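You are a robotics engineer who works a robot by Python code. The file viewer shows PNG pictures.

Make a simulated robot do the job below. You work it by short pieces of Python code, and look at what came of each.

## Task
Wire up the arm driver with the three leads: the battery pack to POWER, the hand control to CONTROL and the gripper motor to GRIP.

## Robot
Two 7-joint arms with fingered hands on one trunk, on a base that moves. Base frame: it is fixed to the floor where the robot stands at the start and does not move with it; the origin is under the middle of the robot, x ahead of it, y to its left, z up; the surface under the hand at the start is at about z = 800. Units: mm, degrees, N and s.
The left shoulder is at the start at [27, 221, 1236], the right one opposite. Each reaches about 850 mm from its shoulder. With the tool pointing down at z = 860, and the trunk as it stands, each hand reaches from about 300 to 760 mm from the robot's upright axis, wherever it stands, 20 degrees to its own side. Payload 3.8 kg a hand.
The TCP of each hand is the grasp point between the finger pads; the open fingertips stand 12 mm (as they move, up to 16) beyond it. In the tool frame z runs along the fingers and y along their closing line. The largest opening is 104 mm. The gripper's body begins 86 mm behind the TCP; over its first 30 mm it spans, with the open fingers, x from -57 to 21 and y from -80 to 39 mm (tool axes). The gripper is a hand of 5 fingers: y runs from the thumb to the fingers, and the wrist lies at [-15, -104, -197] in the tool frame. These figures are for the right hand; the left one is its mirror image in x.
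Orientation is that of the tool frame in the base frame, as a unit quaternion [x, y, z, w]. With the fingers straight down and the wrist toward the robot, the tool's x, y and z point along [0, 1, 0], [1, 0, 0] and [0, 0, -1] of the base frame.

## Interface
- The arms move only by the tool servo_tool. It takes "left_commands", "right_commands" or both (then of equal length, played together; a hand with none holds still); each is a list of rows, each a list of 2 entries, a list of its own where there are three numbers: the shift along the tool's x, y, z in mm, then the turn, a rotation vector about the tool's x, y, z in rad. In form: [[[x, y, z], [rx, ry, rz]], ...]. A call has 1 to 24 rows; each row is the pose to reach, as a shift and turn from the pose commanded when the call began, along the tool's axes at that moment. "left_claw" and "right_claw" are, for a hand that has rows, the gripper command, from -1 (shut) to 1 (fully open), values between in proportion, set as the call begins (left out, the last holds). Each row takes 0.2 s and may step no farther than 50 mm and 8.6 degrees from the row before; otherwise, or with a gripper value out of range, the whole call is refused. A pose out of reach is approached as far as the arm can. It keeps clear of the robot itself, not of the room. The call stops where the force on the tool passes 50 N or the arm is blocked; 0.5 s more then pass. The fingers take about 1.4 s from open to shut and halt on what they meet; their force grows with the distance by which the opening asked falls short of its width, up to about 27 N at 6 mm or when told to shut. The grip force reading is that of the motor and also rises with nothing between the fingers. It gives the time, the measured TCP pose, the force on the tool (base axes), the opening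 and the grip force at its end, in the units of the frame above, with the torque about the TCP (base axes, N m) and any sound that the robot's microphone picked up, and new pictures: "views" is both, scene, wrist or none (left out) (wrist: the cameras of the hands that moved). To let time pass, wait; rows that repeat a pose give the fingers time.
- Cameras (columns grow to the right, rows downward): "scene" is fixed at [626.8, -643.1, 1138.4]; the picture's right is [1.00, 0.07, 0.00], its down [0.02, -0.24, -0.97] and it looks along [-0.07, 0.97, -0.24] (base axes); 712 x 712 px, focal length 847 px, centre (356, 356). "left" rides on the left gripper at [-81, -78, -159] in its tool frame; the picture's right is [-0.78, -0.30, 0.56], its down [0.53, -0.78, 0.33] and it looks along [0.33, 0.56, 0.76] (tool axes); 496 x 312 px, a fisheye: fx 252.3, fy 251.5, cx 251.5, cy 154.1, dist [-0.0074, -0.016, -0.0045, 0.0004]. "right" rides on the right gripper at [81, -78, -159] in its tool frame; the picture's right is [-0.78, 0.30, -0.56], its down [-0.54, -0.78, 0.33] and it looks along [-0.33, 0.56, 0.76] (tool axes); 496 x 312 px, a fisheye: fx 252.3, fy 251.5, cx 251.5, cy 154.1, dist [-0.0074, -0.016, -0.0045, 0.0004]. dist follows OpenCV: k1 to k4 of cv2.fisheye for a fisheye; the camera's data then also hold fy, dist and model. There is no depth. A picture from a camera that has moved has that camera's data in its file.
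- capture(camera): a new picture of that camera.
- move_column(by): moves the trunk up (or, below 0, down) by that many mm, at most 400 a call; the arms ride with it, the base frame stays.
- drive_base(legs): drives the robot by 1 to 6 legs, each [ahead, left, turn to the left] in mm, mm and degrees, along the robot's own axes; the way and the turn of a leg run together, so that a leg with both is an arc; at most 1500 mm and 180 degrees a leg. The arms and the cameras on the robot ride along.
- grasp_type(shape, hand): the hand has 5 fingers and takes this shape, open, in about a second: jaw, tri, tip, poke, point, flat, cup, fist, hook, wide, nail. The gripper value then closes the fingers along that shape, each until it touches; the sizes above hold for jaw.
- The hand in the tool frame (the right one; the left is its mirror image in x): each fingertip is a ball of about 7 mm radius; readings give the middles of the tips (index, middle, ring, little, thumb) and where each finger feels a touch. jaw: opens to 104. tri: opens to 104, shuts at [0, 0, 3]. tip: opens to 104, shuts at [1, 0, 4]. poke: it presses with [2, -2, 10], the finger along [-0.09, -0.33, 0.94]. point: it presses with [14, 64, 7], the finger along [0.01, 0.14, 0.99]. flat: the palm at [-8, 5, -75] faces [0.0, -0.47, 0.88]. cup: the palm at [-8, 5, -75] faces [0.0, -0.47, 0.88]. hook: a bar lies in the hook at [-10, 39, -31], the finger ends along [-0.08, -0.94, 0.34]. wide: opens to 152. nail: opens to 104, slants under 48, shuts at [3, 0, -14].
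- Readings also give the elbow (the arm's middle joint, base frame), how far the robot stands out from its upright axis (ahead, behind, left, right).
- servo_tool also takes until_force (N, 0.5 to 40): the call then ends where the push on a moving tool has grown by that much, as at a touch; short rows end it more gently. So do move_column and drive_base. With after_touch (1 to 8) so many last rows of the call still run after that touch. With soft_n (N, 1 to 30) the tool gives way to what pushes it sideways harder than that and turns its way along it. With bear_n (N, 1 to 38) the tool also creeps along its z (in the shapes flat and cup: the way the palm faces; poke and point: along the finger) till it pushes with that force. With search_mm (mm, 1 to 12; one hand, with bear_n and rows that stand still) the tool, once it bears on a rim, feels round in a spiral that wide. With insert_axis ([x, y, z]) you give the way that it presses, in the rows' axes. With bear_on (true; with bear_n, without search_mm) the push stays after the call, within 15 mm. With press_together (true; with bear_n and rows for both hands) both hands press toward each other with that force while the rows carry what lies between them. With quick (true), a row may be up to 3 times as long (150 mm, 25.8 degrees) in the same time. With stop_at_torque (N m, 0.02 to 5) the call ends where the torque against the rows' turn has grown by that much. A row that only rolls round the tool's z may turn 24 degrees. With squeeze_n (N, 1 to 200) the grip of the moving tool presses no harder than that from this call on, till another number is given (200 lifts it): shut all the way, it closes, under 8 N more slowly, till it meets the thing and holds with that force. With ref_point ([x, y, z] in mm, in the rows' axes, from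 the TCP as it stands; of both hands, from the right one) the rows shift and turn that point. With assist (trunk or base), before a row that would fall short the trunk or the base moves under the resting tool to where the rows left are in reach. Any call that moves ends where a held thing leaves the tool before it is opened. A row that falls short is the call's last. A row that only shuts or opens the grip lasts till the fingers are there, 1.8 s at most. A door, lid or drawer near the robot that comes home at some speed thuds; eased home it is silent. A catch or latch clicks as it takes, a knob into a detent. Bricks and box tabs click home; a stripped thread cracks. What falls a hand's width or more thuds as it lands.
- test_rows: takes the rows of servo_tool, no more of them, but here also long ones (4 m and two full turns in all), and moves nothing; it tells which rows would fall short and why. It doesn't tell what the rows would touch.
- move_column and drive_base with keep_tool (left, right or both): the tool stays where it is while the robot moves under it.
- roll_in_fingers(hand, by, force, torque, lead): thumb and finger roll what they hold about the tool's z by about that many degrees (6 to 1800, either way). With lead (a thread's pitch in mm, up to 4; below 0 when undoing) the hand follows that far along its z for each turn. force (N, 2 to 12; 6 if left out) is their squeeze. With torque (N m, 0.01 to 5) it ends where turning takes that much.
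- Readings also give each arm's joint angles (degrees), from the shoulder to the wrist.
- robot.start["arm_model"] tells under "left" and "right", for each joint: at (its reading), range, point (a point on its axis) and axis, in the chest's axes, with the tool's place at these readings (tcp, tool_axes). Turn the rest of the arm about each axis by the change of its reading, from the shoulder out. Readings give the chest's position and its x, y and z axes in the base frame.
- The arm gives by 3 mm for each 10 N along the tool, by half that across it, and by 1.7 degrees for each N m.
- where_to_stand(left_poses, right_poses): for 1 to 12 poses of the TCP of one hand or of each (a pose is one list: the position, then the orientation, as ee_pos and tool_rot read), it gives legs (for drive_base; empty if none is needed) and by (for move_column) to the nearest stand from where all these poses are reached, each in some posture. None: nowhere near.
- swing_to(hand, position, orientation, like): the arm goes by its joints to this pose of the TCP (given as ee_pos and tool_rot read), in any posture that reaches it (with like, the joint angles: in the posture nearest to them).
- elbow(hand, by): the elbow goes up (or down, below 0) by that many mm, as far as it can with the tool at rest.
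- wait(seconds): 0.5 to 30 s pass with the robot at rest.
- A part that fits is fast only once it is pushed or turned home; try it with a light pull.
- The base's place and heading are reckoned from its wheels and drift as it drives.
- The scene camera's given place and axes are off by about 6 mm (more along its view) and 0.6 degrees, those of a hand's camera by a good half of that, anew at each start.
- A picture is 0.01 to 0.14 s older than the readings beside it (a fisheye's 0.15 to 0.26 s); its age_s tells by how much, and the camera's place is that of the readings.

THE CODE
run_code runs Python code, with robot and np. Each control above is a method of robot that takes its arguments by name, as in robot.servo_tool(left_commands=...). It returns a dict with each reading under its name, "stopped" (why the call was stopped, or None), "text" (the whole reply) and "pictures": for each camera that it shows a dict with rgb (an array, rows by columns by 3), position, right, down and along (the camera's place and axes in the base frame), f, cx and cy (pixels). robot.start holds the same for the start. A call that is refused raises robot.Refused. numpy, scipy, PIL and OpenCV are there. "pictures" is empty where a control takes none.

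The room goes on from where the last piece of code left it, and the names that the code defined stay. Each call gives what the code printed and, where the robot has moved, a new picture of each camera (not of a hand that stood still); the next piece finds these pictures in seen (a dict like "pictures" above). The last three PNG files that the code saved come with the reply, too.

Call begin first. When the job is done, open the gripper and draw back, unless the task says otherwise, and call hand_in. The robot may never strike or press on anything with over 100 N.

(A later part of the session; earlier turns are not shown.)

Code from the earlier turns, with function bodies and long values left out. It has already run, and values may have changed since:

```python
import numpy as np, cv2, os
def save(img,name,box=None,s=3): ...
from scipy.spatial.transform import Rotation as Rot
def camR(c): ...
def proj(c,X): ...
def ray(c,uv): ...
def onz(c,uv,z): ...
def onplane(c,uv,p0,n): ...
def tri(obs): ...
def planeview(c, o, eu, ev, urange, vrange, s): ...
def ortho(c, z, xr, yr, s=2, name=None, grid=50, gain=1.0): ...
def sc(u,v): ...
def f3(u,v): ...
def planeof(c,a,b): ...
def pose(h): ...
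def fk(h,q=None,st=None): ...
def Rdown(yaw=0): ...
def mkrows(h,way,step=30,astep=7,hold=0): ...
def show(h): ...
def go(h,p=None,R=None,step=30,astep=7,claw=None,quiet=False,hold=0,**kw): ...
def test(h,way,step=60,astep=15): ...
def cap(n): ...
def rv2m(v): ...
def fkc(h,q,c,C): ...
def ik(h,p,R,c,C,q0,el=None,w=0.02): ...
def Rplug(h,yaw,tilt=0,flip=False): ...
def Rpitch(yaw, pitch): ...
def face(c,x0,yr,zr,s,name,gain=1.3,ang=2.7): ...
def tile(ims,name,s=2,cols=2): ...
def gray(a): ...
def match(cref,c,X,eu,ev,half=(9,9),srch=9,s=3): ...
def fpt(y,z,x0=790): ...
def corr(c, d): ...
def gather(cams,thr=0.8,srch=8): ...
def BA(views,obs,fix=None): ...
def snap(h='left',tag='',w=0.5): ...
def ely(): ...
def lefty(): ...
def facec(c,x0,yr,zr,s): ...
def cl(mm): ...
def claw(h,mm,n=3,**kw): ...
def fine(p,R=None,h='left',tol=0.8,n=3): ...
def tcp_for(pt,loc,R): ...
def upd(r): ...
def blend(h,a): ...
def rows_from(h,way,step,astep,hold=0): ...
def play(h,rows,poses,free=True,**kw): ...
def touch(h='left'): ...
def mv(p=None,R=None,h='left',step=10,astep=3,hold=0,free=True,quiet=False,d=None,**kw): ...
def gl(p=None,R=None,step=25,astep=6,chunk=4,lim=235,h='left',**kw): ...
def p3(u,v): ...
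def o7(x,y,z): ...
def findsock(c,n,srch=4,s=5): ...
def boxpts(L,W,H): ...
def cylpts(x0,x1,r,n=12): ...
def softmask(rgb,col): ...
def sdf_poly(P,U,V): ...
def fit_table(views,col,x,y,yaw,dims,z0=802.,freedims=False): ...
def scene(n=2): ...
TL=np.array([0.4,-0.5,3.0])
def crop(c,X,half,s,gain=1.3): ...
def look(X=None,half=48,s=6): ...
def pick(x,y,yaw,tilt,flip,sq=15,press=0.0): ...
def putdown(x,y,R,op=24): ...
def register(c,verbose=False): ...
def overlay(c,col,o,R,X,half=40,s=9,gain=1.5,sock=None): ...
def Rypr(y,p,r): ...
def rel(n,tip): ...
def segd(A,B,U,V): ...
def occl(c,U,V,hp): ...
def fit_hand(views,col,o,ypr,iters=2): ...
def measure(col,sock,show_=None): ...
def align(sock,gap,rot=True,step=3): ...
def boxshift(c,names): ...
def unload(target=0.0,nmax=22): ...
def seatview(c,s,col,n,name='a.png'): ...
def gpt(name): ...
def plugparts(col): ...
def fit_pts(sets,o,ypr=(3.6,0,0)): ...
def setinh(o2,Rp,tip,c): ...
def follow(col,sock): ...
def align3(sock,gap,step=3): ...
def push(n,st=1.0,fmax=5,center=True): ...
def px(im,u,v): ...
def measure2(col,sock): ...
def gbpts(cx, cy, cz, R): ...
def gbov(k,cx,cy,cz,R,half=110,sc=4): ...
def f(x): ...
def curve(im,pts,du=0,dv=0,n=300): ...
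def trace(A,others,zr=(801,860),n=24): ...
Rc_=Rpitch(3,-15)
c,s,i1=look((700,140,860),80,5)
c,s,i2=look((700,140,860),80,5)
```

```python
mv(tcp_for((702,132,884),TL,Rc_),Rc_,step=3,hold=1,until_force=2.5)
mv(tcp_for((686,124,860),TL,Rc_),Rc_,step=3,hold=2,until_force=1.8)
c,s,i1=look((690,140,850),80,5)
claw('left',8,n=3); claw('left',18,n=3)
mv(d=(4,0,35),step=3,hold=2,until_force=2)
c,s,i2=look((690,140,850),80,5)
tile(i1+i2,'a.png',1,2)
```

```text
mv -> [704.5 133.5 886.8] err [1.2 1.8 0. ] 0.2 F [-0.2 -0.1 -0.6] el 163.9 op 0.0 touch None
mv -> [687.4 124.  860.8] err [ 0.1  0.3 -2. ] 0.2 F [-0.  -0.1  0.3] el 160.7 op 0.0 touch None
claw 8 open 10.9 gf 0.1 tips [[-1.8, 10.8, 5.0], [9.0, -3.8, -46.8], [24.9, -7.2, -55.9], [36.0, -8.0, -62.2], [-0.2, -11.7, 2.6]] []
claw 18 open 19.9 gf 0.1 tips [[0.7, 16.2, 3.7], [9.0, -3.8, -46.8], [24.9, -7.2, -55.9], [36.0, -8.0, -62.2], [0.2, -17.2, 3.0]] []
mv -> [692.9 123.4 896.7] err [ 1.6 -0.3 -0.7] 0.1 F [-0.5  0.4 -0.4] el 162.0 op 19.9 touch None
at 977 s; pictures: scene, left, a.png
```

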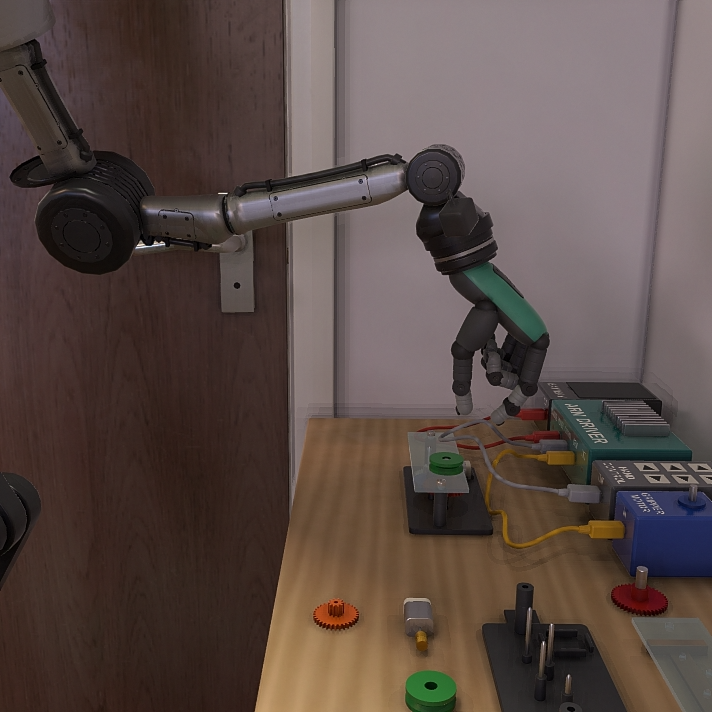

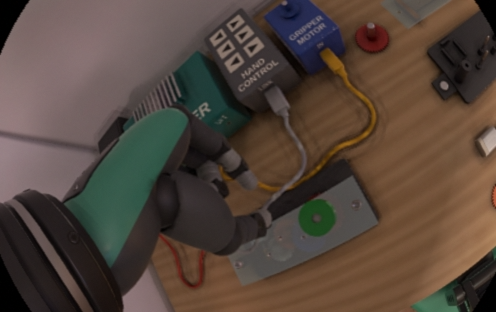

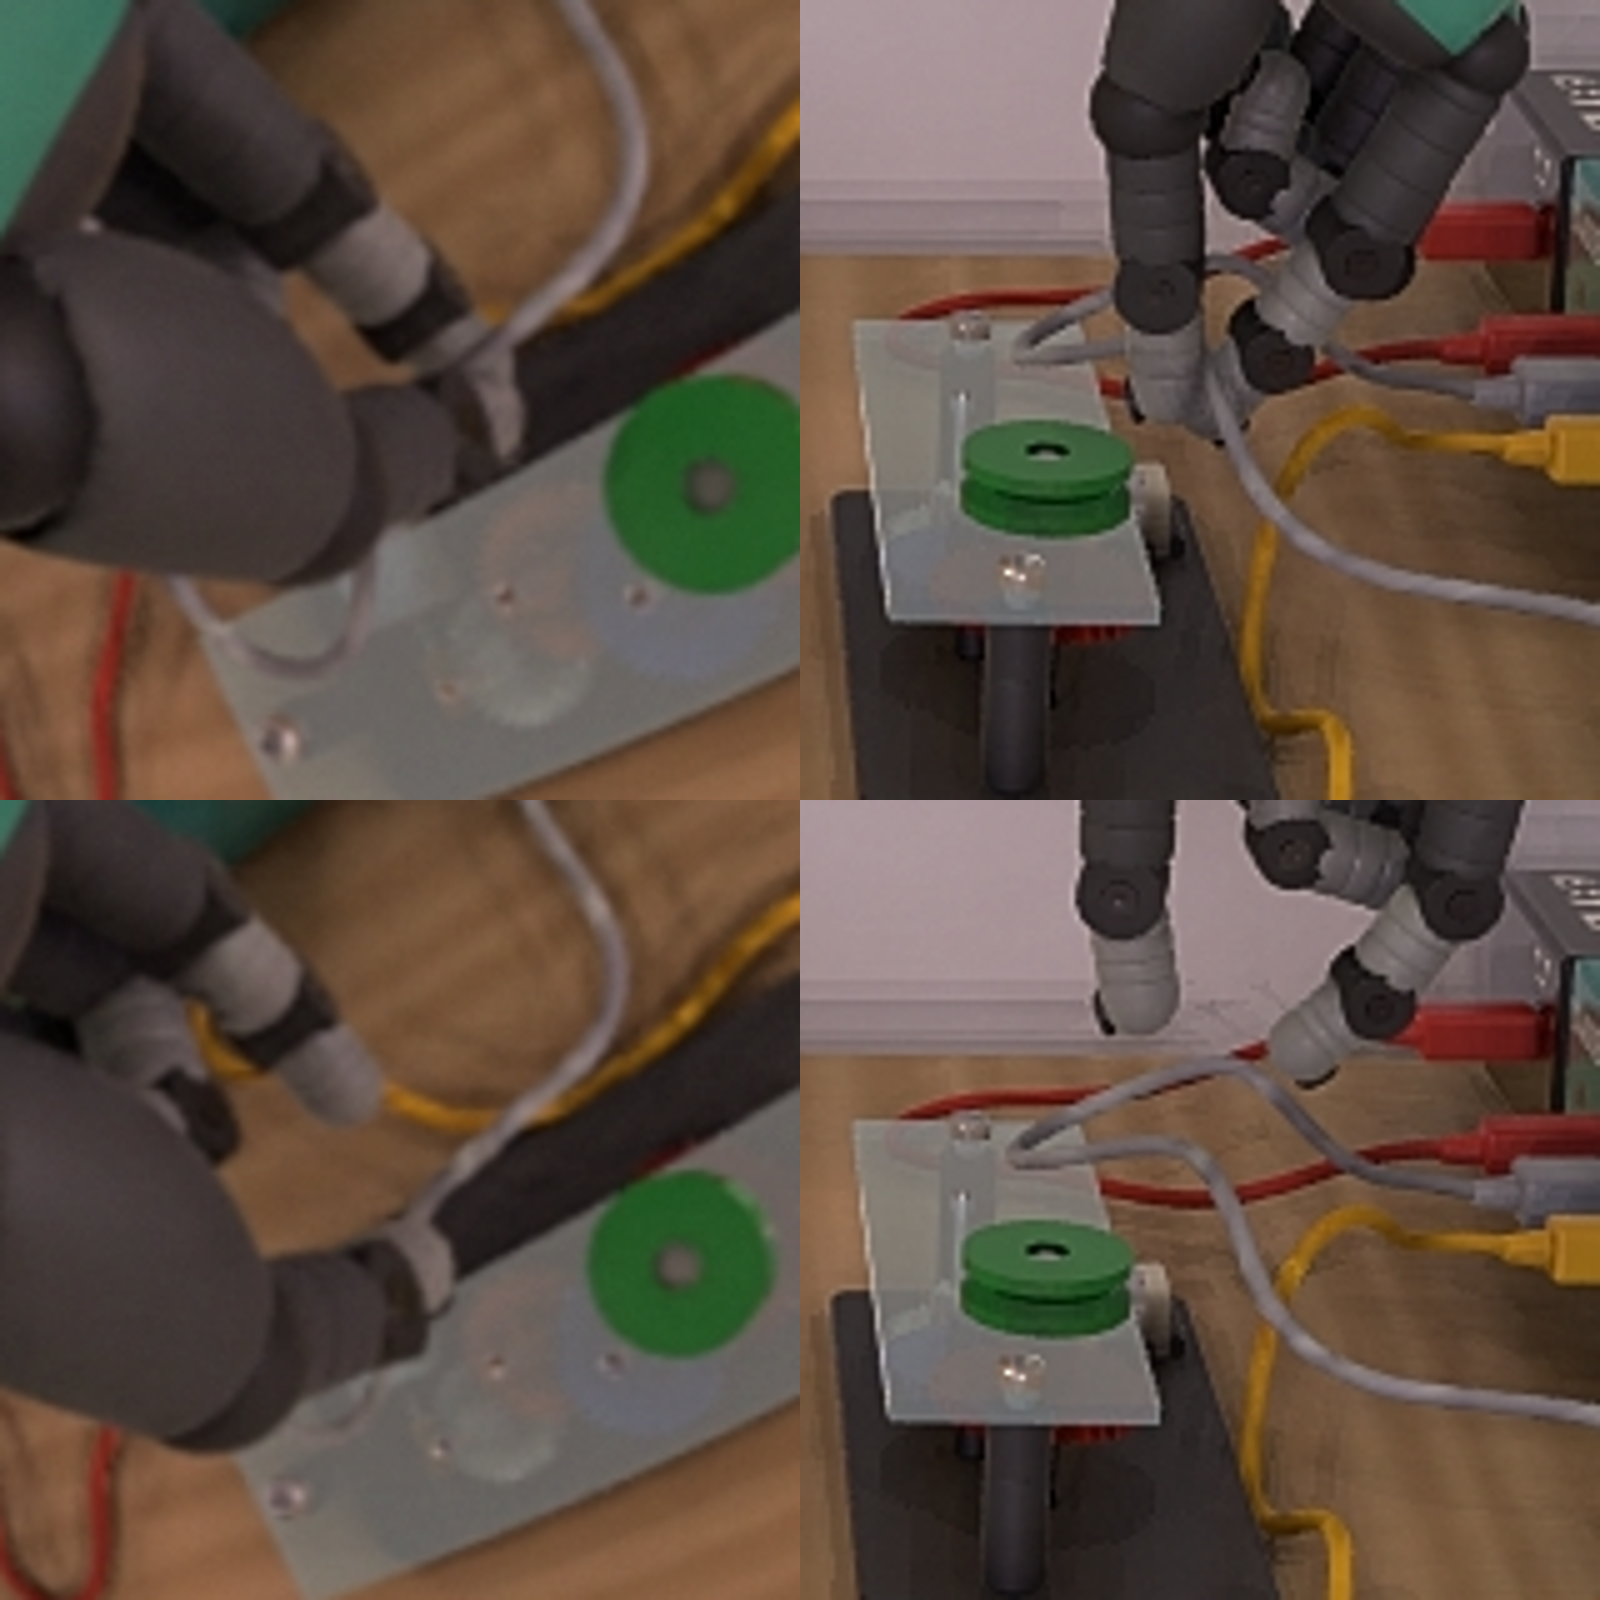

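```python
gl((690,170,925),Rpitch(3.4,-3),step=12,chunk=3,lim=205)
c1=register(snap(),True)
gl((745,170,930),Rpitch(20,-8),step=12,astep=5,chunk=3,lim=205)
c2=register(snap(),True); s=scene(3)
X0=(715,100,825); i1=crop(c1,X0,110,4); i2=crop(c2,X0,110,4); i3=crop(s,X0,110,4)
tile([i1,i2,i3],'a.png',1,2)
```

```text
left p [690.  169.7 924.8] elb [ 271.4  182.7 1074.9] q [ -0.3  27.6   3.9 104.3  24.7 -69.8   6.8] F [-0.2 -0.8 -0.3] open 19.9 gf 0.0
   err [ 0.  -0.3 -0.2] 0.34 leftmost 248 touch None
reg ['b1', 'b2', 'b3', 'b4', 'b5', 'b6', 'hand', 'ver', 'gm'] [-0.4 -0.5  0.5] res 0.125
left p [744.1 169.8 930.4] elb [ 343.9  153.2 1080. ] q [ 15.7  21.9  -1.2  90.7  12.1 -78.1  21.1] F [ 1.   0.  -0.1] open 19.9 gf 0.2
   err [-0.9 -0.2  0.4] 0.25 leftmost 240 touch None
reg ['b1', 'b2', 'b3', 'b4', 'b5', 'b6', 'hand', 'ver', 'gm'] [-0.3 -0.2 -0.1] res 0.1
at 983 s; pictures: scene, left, a.png
```

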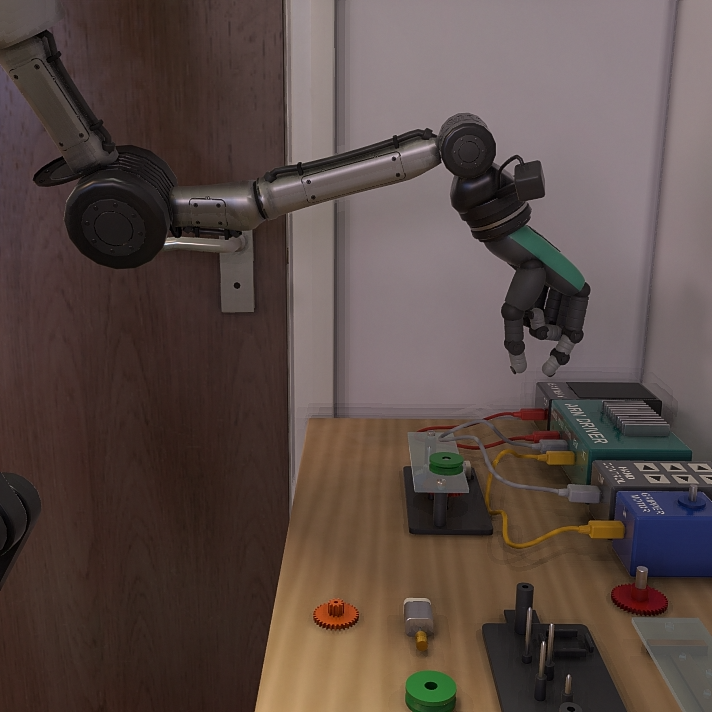

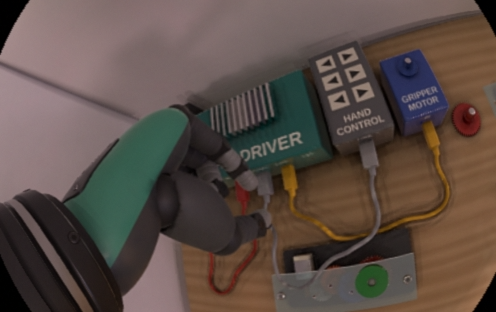

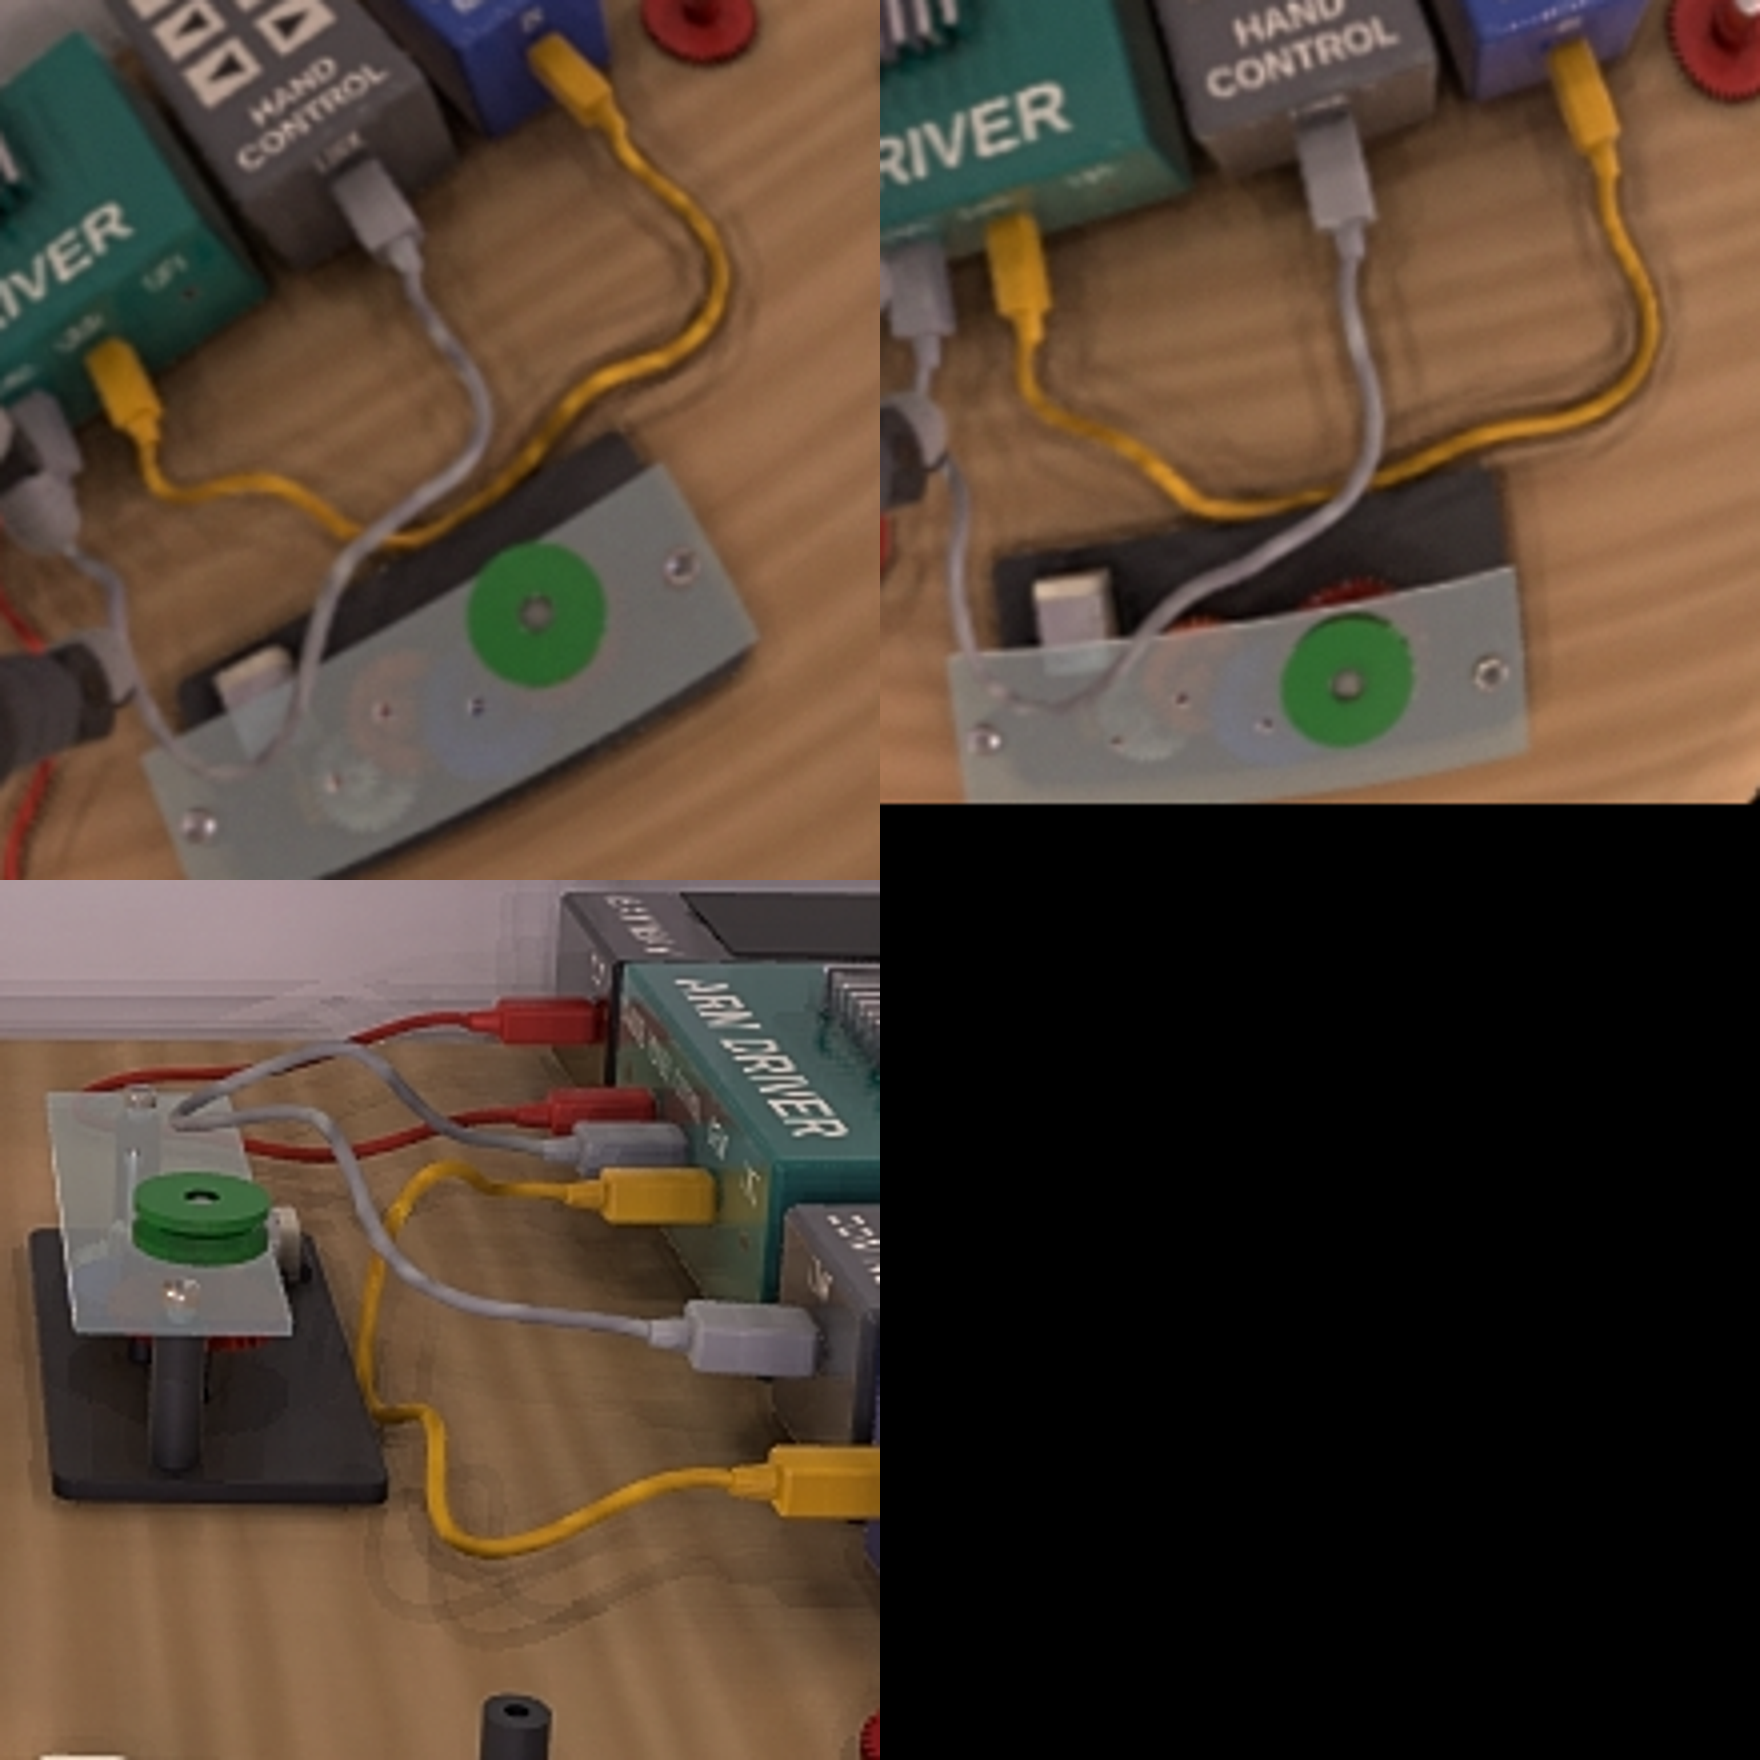

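```python
yA=curve(i1,[(620,135),(665,185),(715,240),(718,300),(675,355),(610,378),(565,410),(520,470),(460,515),(400,543),(340,525),(290,488),(230,483),(165,492),(145,450)])
yB=curve(i2,[(1605,175),(1625,245),(1652,320),(1630,385),(1570,422),(1490,437),(1410,470),(1330,498),(1235,512),(1190,495),(1140,450),(1070,425),(1030,385),(1030,340)],880)
yC=curve(i3,[(735,1480),(670,1480),(580,1522),(495,1552),(445,1525),(436,1460),(422,1413),(378,1412),(365,1360),(378,1270),(405,1195),(445,1167),(500,1190),(565,1195)],0,880)
gA=curve(i1,[(412,270),(440,335),(480,390),(475,455),(420,500),(360,545),(325,600),(305,680),(285,745),(240,772),(180,755),(135,685),(110,585),(75,550)])
gB=curve(i2,[(1352,255),(1355,330),(1372,410),(1355,485),(1290,540),(1210,585),(1150,635),(1100,690),(1050,707),(990,685),(958,610),(957,490),(930,440)],880)
gC=curve(i3,[(650,1332),(560,1318),(470,1303),(400,1265),(365,1210),(340,1145),(300,1113),(230,1120),(178,1120),(230,1085),(330,1046),(385,1075),(450,1135),(545,1148)],0,880)
YP=trace(yA,[(c2,yB,1),(s,yC,0.5)],zr=(801,880)); GP=trace(gA,[(c2,gB,1),(s,gC,0.5)],zr=(801,880))
for P in (YP,GP): print(np.c_[P,np.r_[0,np.cumsum(np.linalg.norm(np.diff(P[:,:3],axis=0),axis=1))]].round(1))
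```

```text
[[763.5  11.  830.    0.6   0. ]
 [751.6  10.3 829.5   0.7  11.8]
 [741.5   7.5 826.    0.5  22.9]
 [731.8   3.7 821.5   0.7  34.3]
 [722.9   3.8 815.5   0.5  45. ]
 [714.   10.2 812.5   0.3  56.3]
 [708.3  20.5 812.    0.1  68.1]
 [706.8  32.  811.5   0.8  79.8]
 [707.7  44.1 817.    0.6  93.1]
 [708.   55.6 821.    0.5 105.3]
 [707.5  66.1 818.    1.2 116.2]
 [704.5  75.9 813.5   0.8 127.4]
 [701.6  85.7 808.    0.3 139. ]
 [700.8  96.6 804.    1.1 150.6]
 [698.4 107.5 809.5   0.4 163.1]
 [698.5 119.  808.5   0.9 174.6]
 [700.7 127.9 816.5   0.3 186.7]
 [704.9 132.9 832.    0.7 203.6]
 [710.4 135.2 845.5   0.3 218.3]
 [718.  140.9 848.    0.7 228.2]
 [725.4 151.6 844.    0.5 241.8]
 [732.3 166.1 836.    0.9 259.7]
 [741.8 178.  828.    0.5 276.9]
 [754.6 177.6 829.5   1.2 289.8]]
[[760.2  84.2 831.5   0.2   0. ]
 [747.8  86.5 832.    0.4  12.6]
 [735.4  86.2 833.5   0.2  25.1]
 [723.2  84.1 835.5   0.9  37.6]
 [711.5  86.  839.    1.1  50. ]
 [702.   92.2 842.5   1.   61.9]
 [697.  100.8 848.    0.6  73.3]
 [693.3 109.8 858.    0.2  87.2]
 [690.7 118.3 863.5   0.8  97.6]
 [688.  126.7 864.5   1.6 106.5]
 [683.3 134.4 864.5   1.6 115.6]
 [677.6 141.4 862.5   1.3 124.8]
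 [671.  147.7 858.5   1.2 134.7]
 [663.9 154.2 854.    0.5 145.4]
 [657.1 161.7 849.5   1.3 156.4]
 [654.2 172.2 846.5   1.  167.8]
 [656.5 182.6 846.    0.2 178.4]
 [663.6 190.  848.5   0.6 188.9]
 [672.5 192.8 852.5   0.3 199.1]
 [681.7 191.2 859.    0.2 210.5]
 [690.9 188.3 863.5   0.9 221.1]
 [702.6 188.3 859.    0.8 233.7]
 [719.4 197.  843.    0.3 258.4]
 [734.9 207.4 834.    4.  279.2]]
at 983 s; pictures: none, as the robot has not moved
```

```python
Ry_=Rot.from_euler('x',15,degrees=True)*Rpitch(3,-13)
claw('left',13)
gl(tcp_for((709,55,895),TL,Ry_),Ry_,step=12,astep=5,chunk=3,lim=205)
mv(tcp_for((708,58,845),TL,Ry_),Ry_,step=5,hold=2,until_force=2)
c,s,i1=look((705,70,830),60,6)
mv(tcp_for((707.5,62,813),TL,Ry_),Ry_,step=3,hold=2,until_force=1.8)
c,s,i2=look((705,70,830),60,6)
tile(i1+i2,'a.png',1,2)
```

```text
claw 13 open 11.1 gf 0.1 tips [[-1.0, 13.2, 4.2], [8.5, -3.9, -47.6], [25.6, -6.7, -55.1], [37.3, -7.4, -62.2], [0.2, -13.7, 2.8]] []
left p [711.6  55.  897. ] elb [ 347.5  117.7 1068.1] q [ 15.8  16.3 -20.9  93.7  -2.4 -84.7  20. ] F [-0.8  0.  -0.4] open 12.3 gf 0.0
   err [ 1.4  1.1 -0.6] 0.21 leftmost 189 touch None
mv -> [709.2  55.7 847.3] err [ 0.  -1.2 -0.3] 0.3 F [ 0.1  0.7 -0.1] el 115.1 op 12.3 touch None
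mv -> [709.2  62.6 816.4] err [0.5 1.7 0.8] 0.2 F [0.  0.2 0.8] el 112.3 op 14.2 touch [[-3.1, 15.4, 12.9], None, None, None, None]
at 996 s; pictures: scene, left, a.png
```

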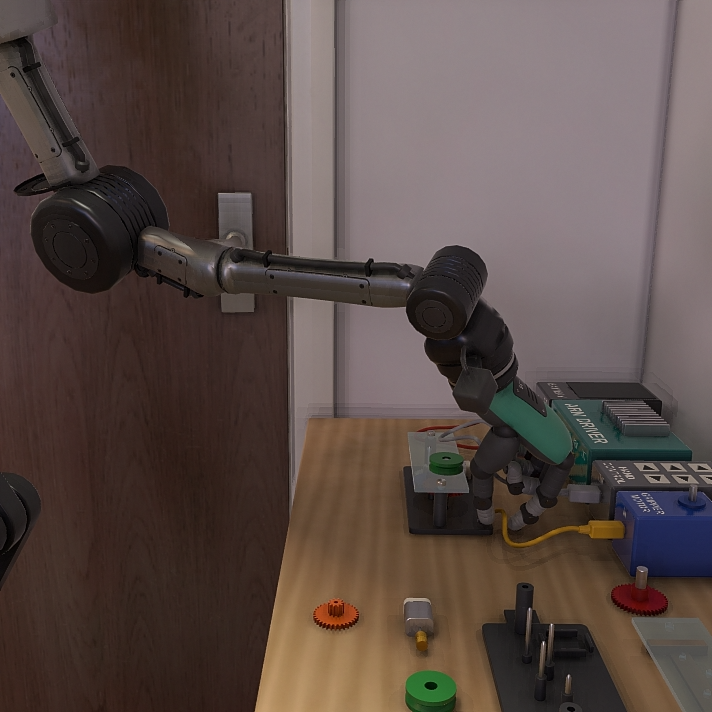

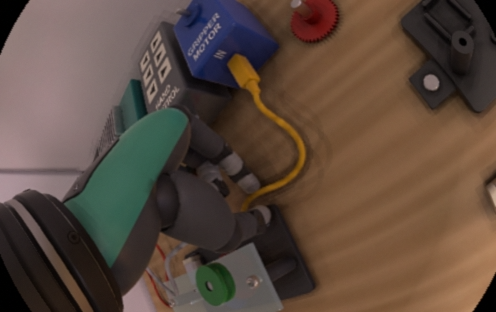

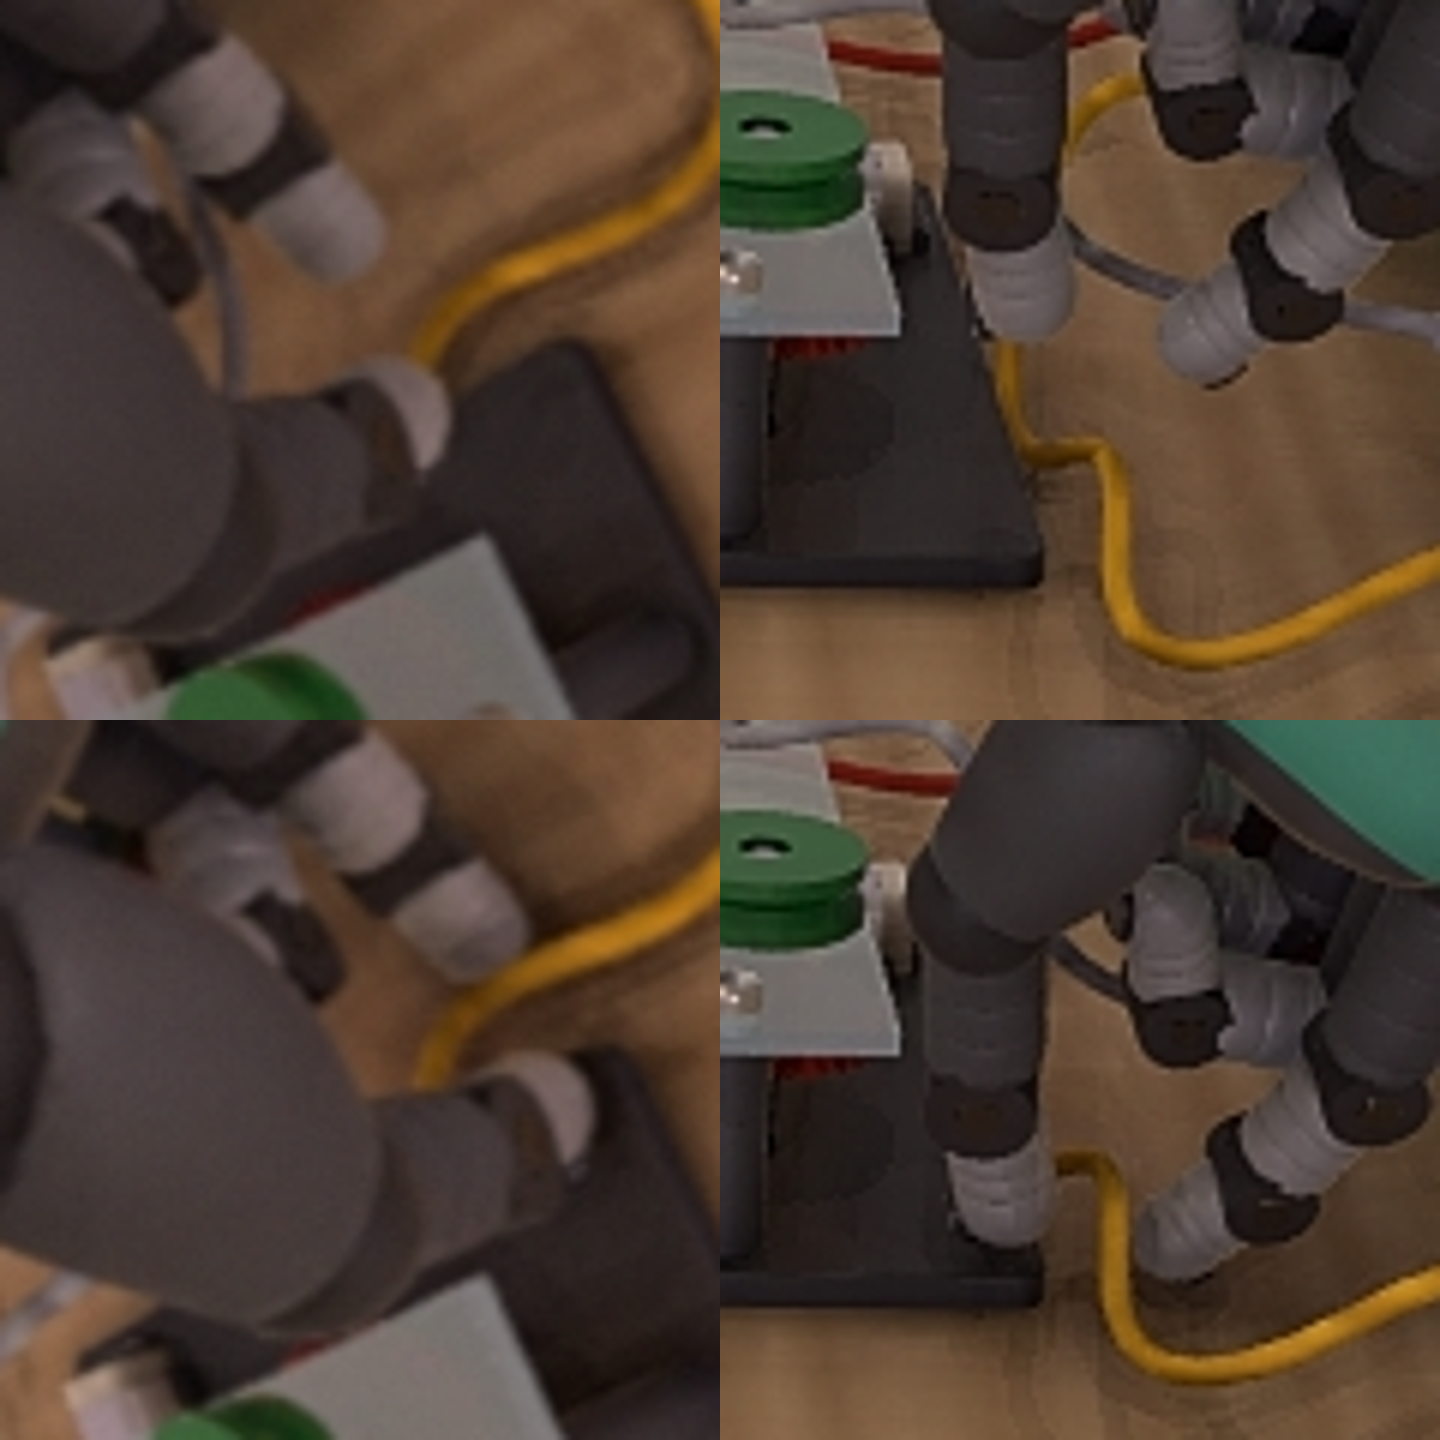

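```python
mv(d=(0,0,0.7),step=1,hold=1)
claw('left',None,n=5,squeeze_n=5)
mv(tcp_for((716,62,840),TL,Ry_),Ry_,step=3,hold=2,until_force=1.8)
c,s,i1=look((700,90,845),80,5)
mv(tcp_for((714,66,868),TL,Ry_),Ry_,step=3,hold=2,until_force=1.8)
c,s,i2=look((700,90,845),80,5)
tile(i1+i2,'a.png',1,2)
```

```text
mv -> [709.2  62.7 816.6] err [0.4 1.4 0.1] 0.3 F [ 0.5 -0.9  1.5] el 112.3 op 13.8 touch [[-2.5, 14.4, 11.6], None, None, None, None]
claw None open 0.0 gf 5.2 tips [[-2.4, 1.9, 3.0], [9.6, -3.8, -55.0], [25.5, -6.7, -62.2], [35.9, -7.1, -68.0], [0.0, -7.6, 3.2]] [('left_touch', [None, None, None, None, [-2.1, -6.9, 9.2]])]
mv -> [716.8  59.7 840.5] err [-0.4 -1.2 -2.1] 0.3 F [-0.6  0.   0. ] el 112.0 op 0.0 touch None
mv -> [716.1  64.5 868.3] err [ 0.9 -0.4 -2.3] 0.5 F [0.  0.  0.1] el 120.5 op 0.0 touch None
at 1005 s; pictures: scene, left, a.png
```

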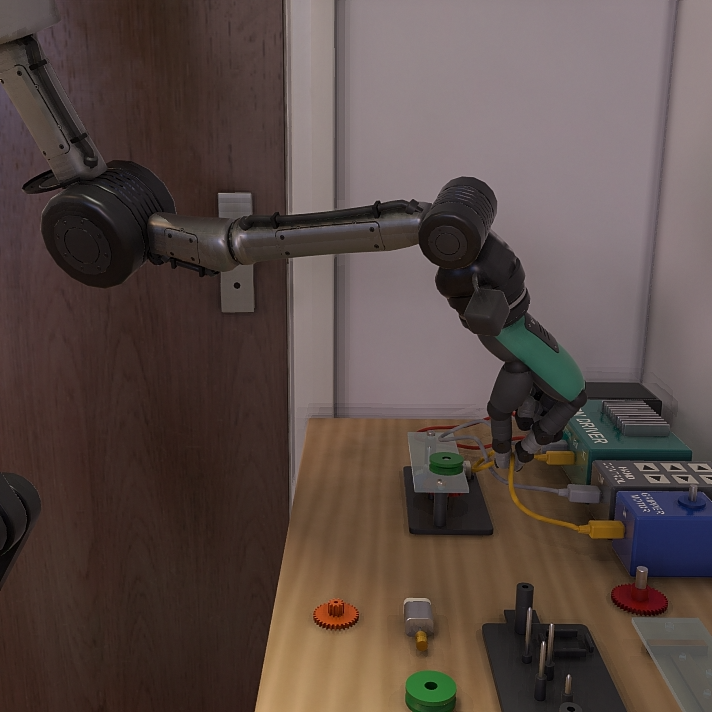

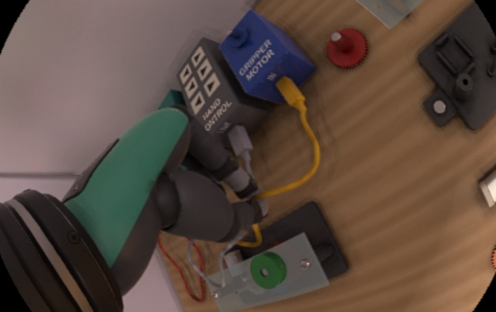

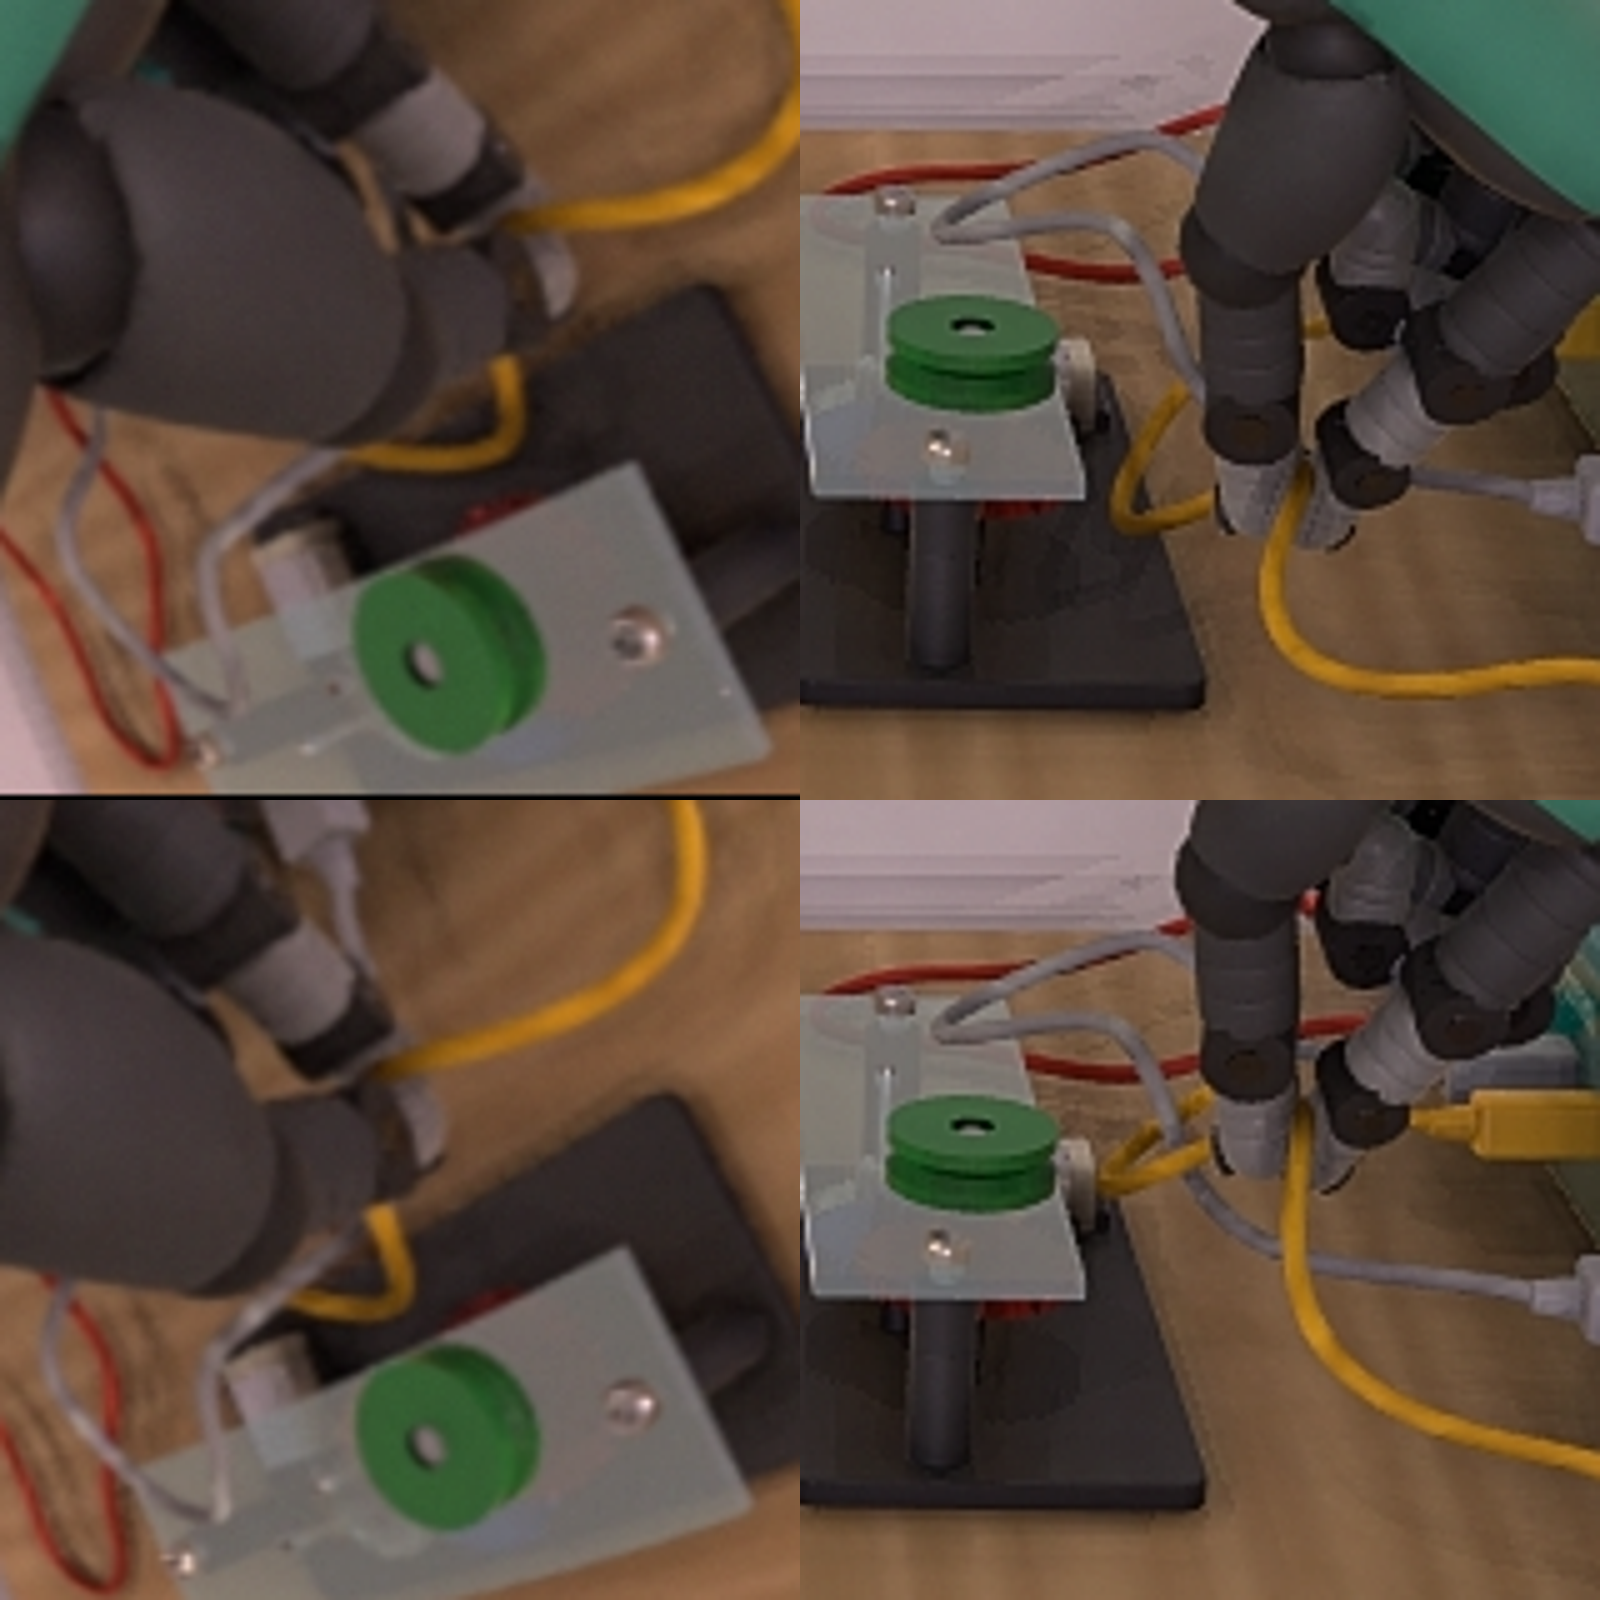

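```python
mv(tcp_for((706,64,884),TL,Ry_),Ry_,step=2.5,hold=2,until_force=1.8)
c,s,i1=look((690,90,855),80,5)
mv(tcp_for((690,66,872),TL,Ry_),Ry_,step=2.5,hold=2,until_force=1.8)
c,s,i2=look((690,90,855),80,5)
tile(i1+i2,'a.png',1,2)
```

```text
mv -> [707.6  64.1 885.9] err [ 0.4  1.2 -0.7] 0.5 F [ 0.4 -0.2  0. ] el 124.0 op 0.0 touch None
mv -> [690.7  65.5 875. ] err [-0.5  0.6  0.4] 0.3 F [ 0.7 -0.9 -0.1] el 125.4 op 0.0 touch None
at 1010 s; pictures: scene, left, a.png
```

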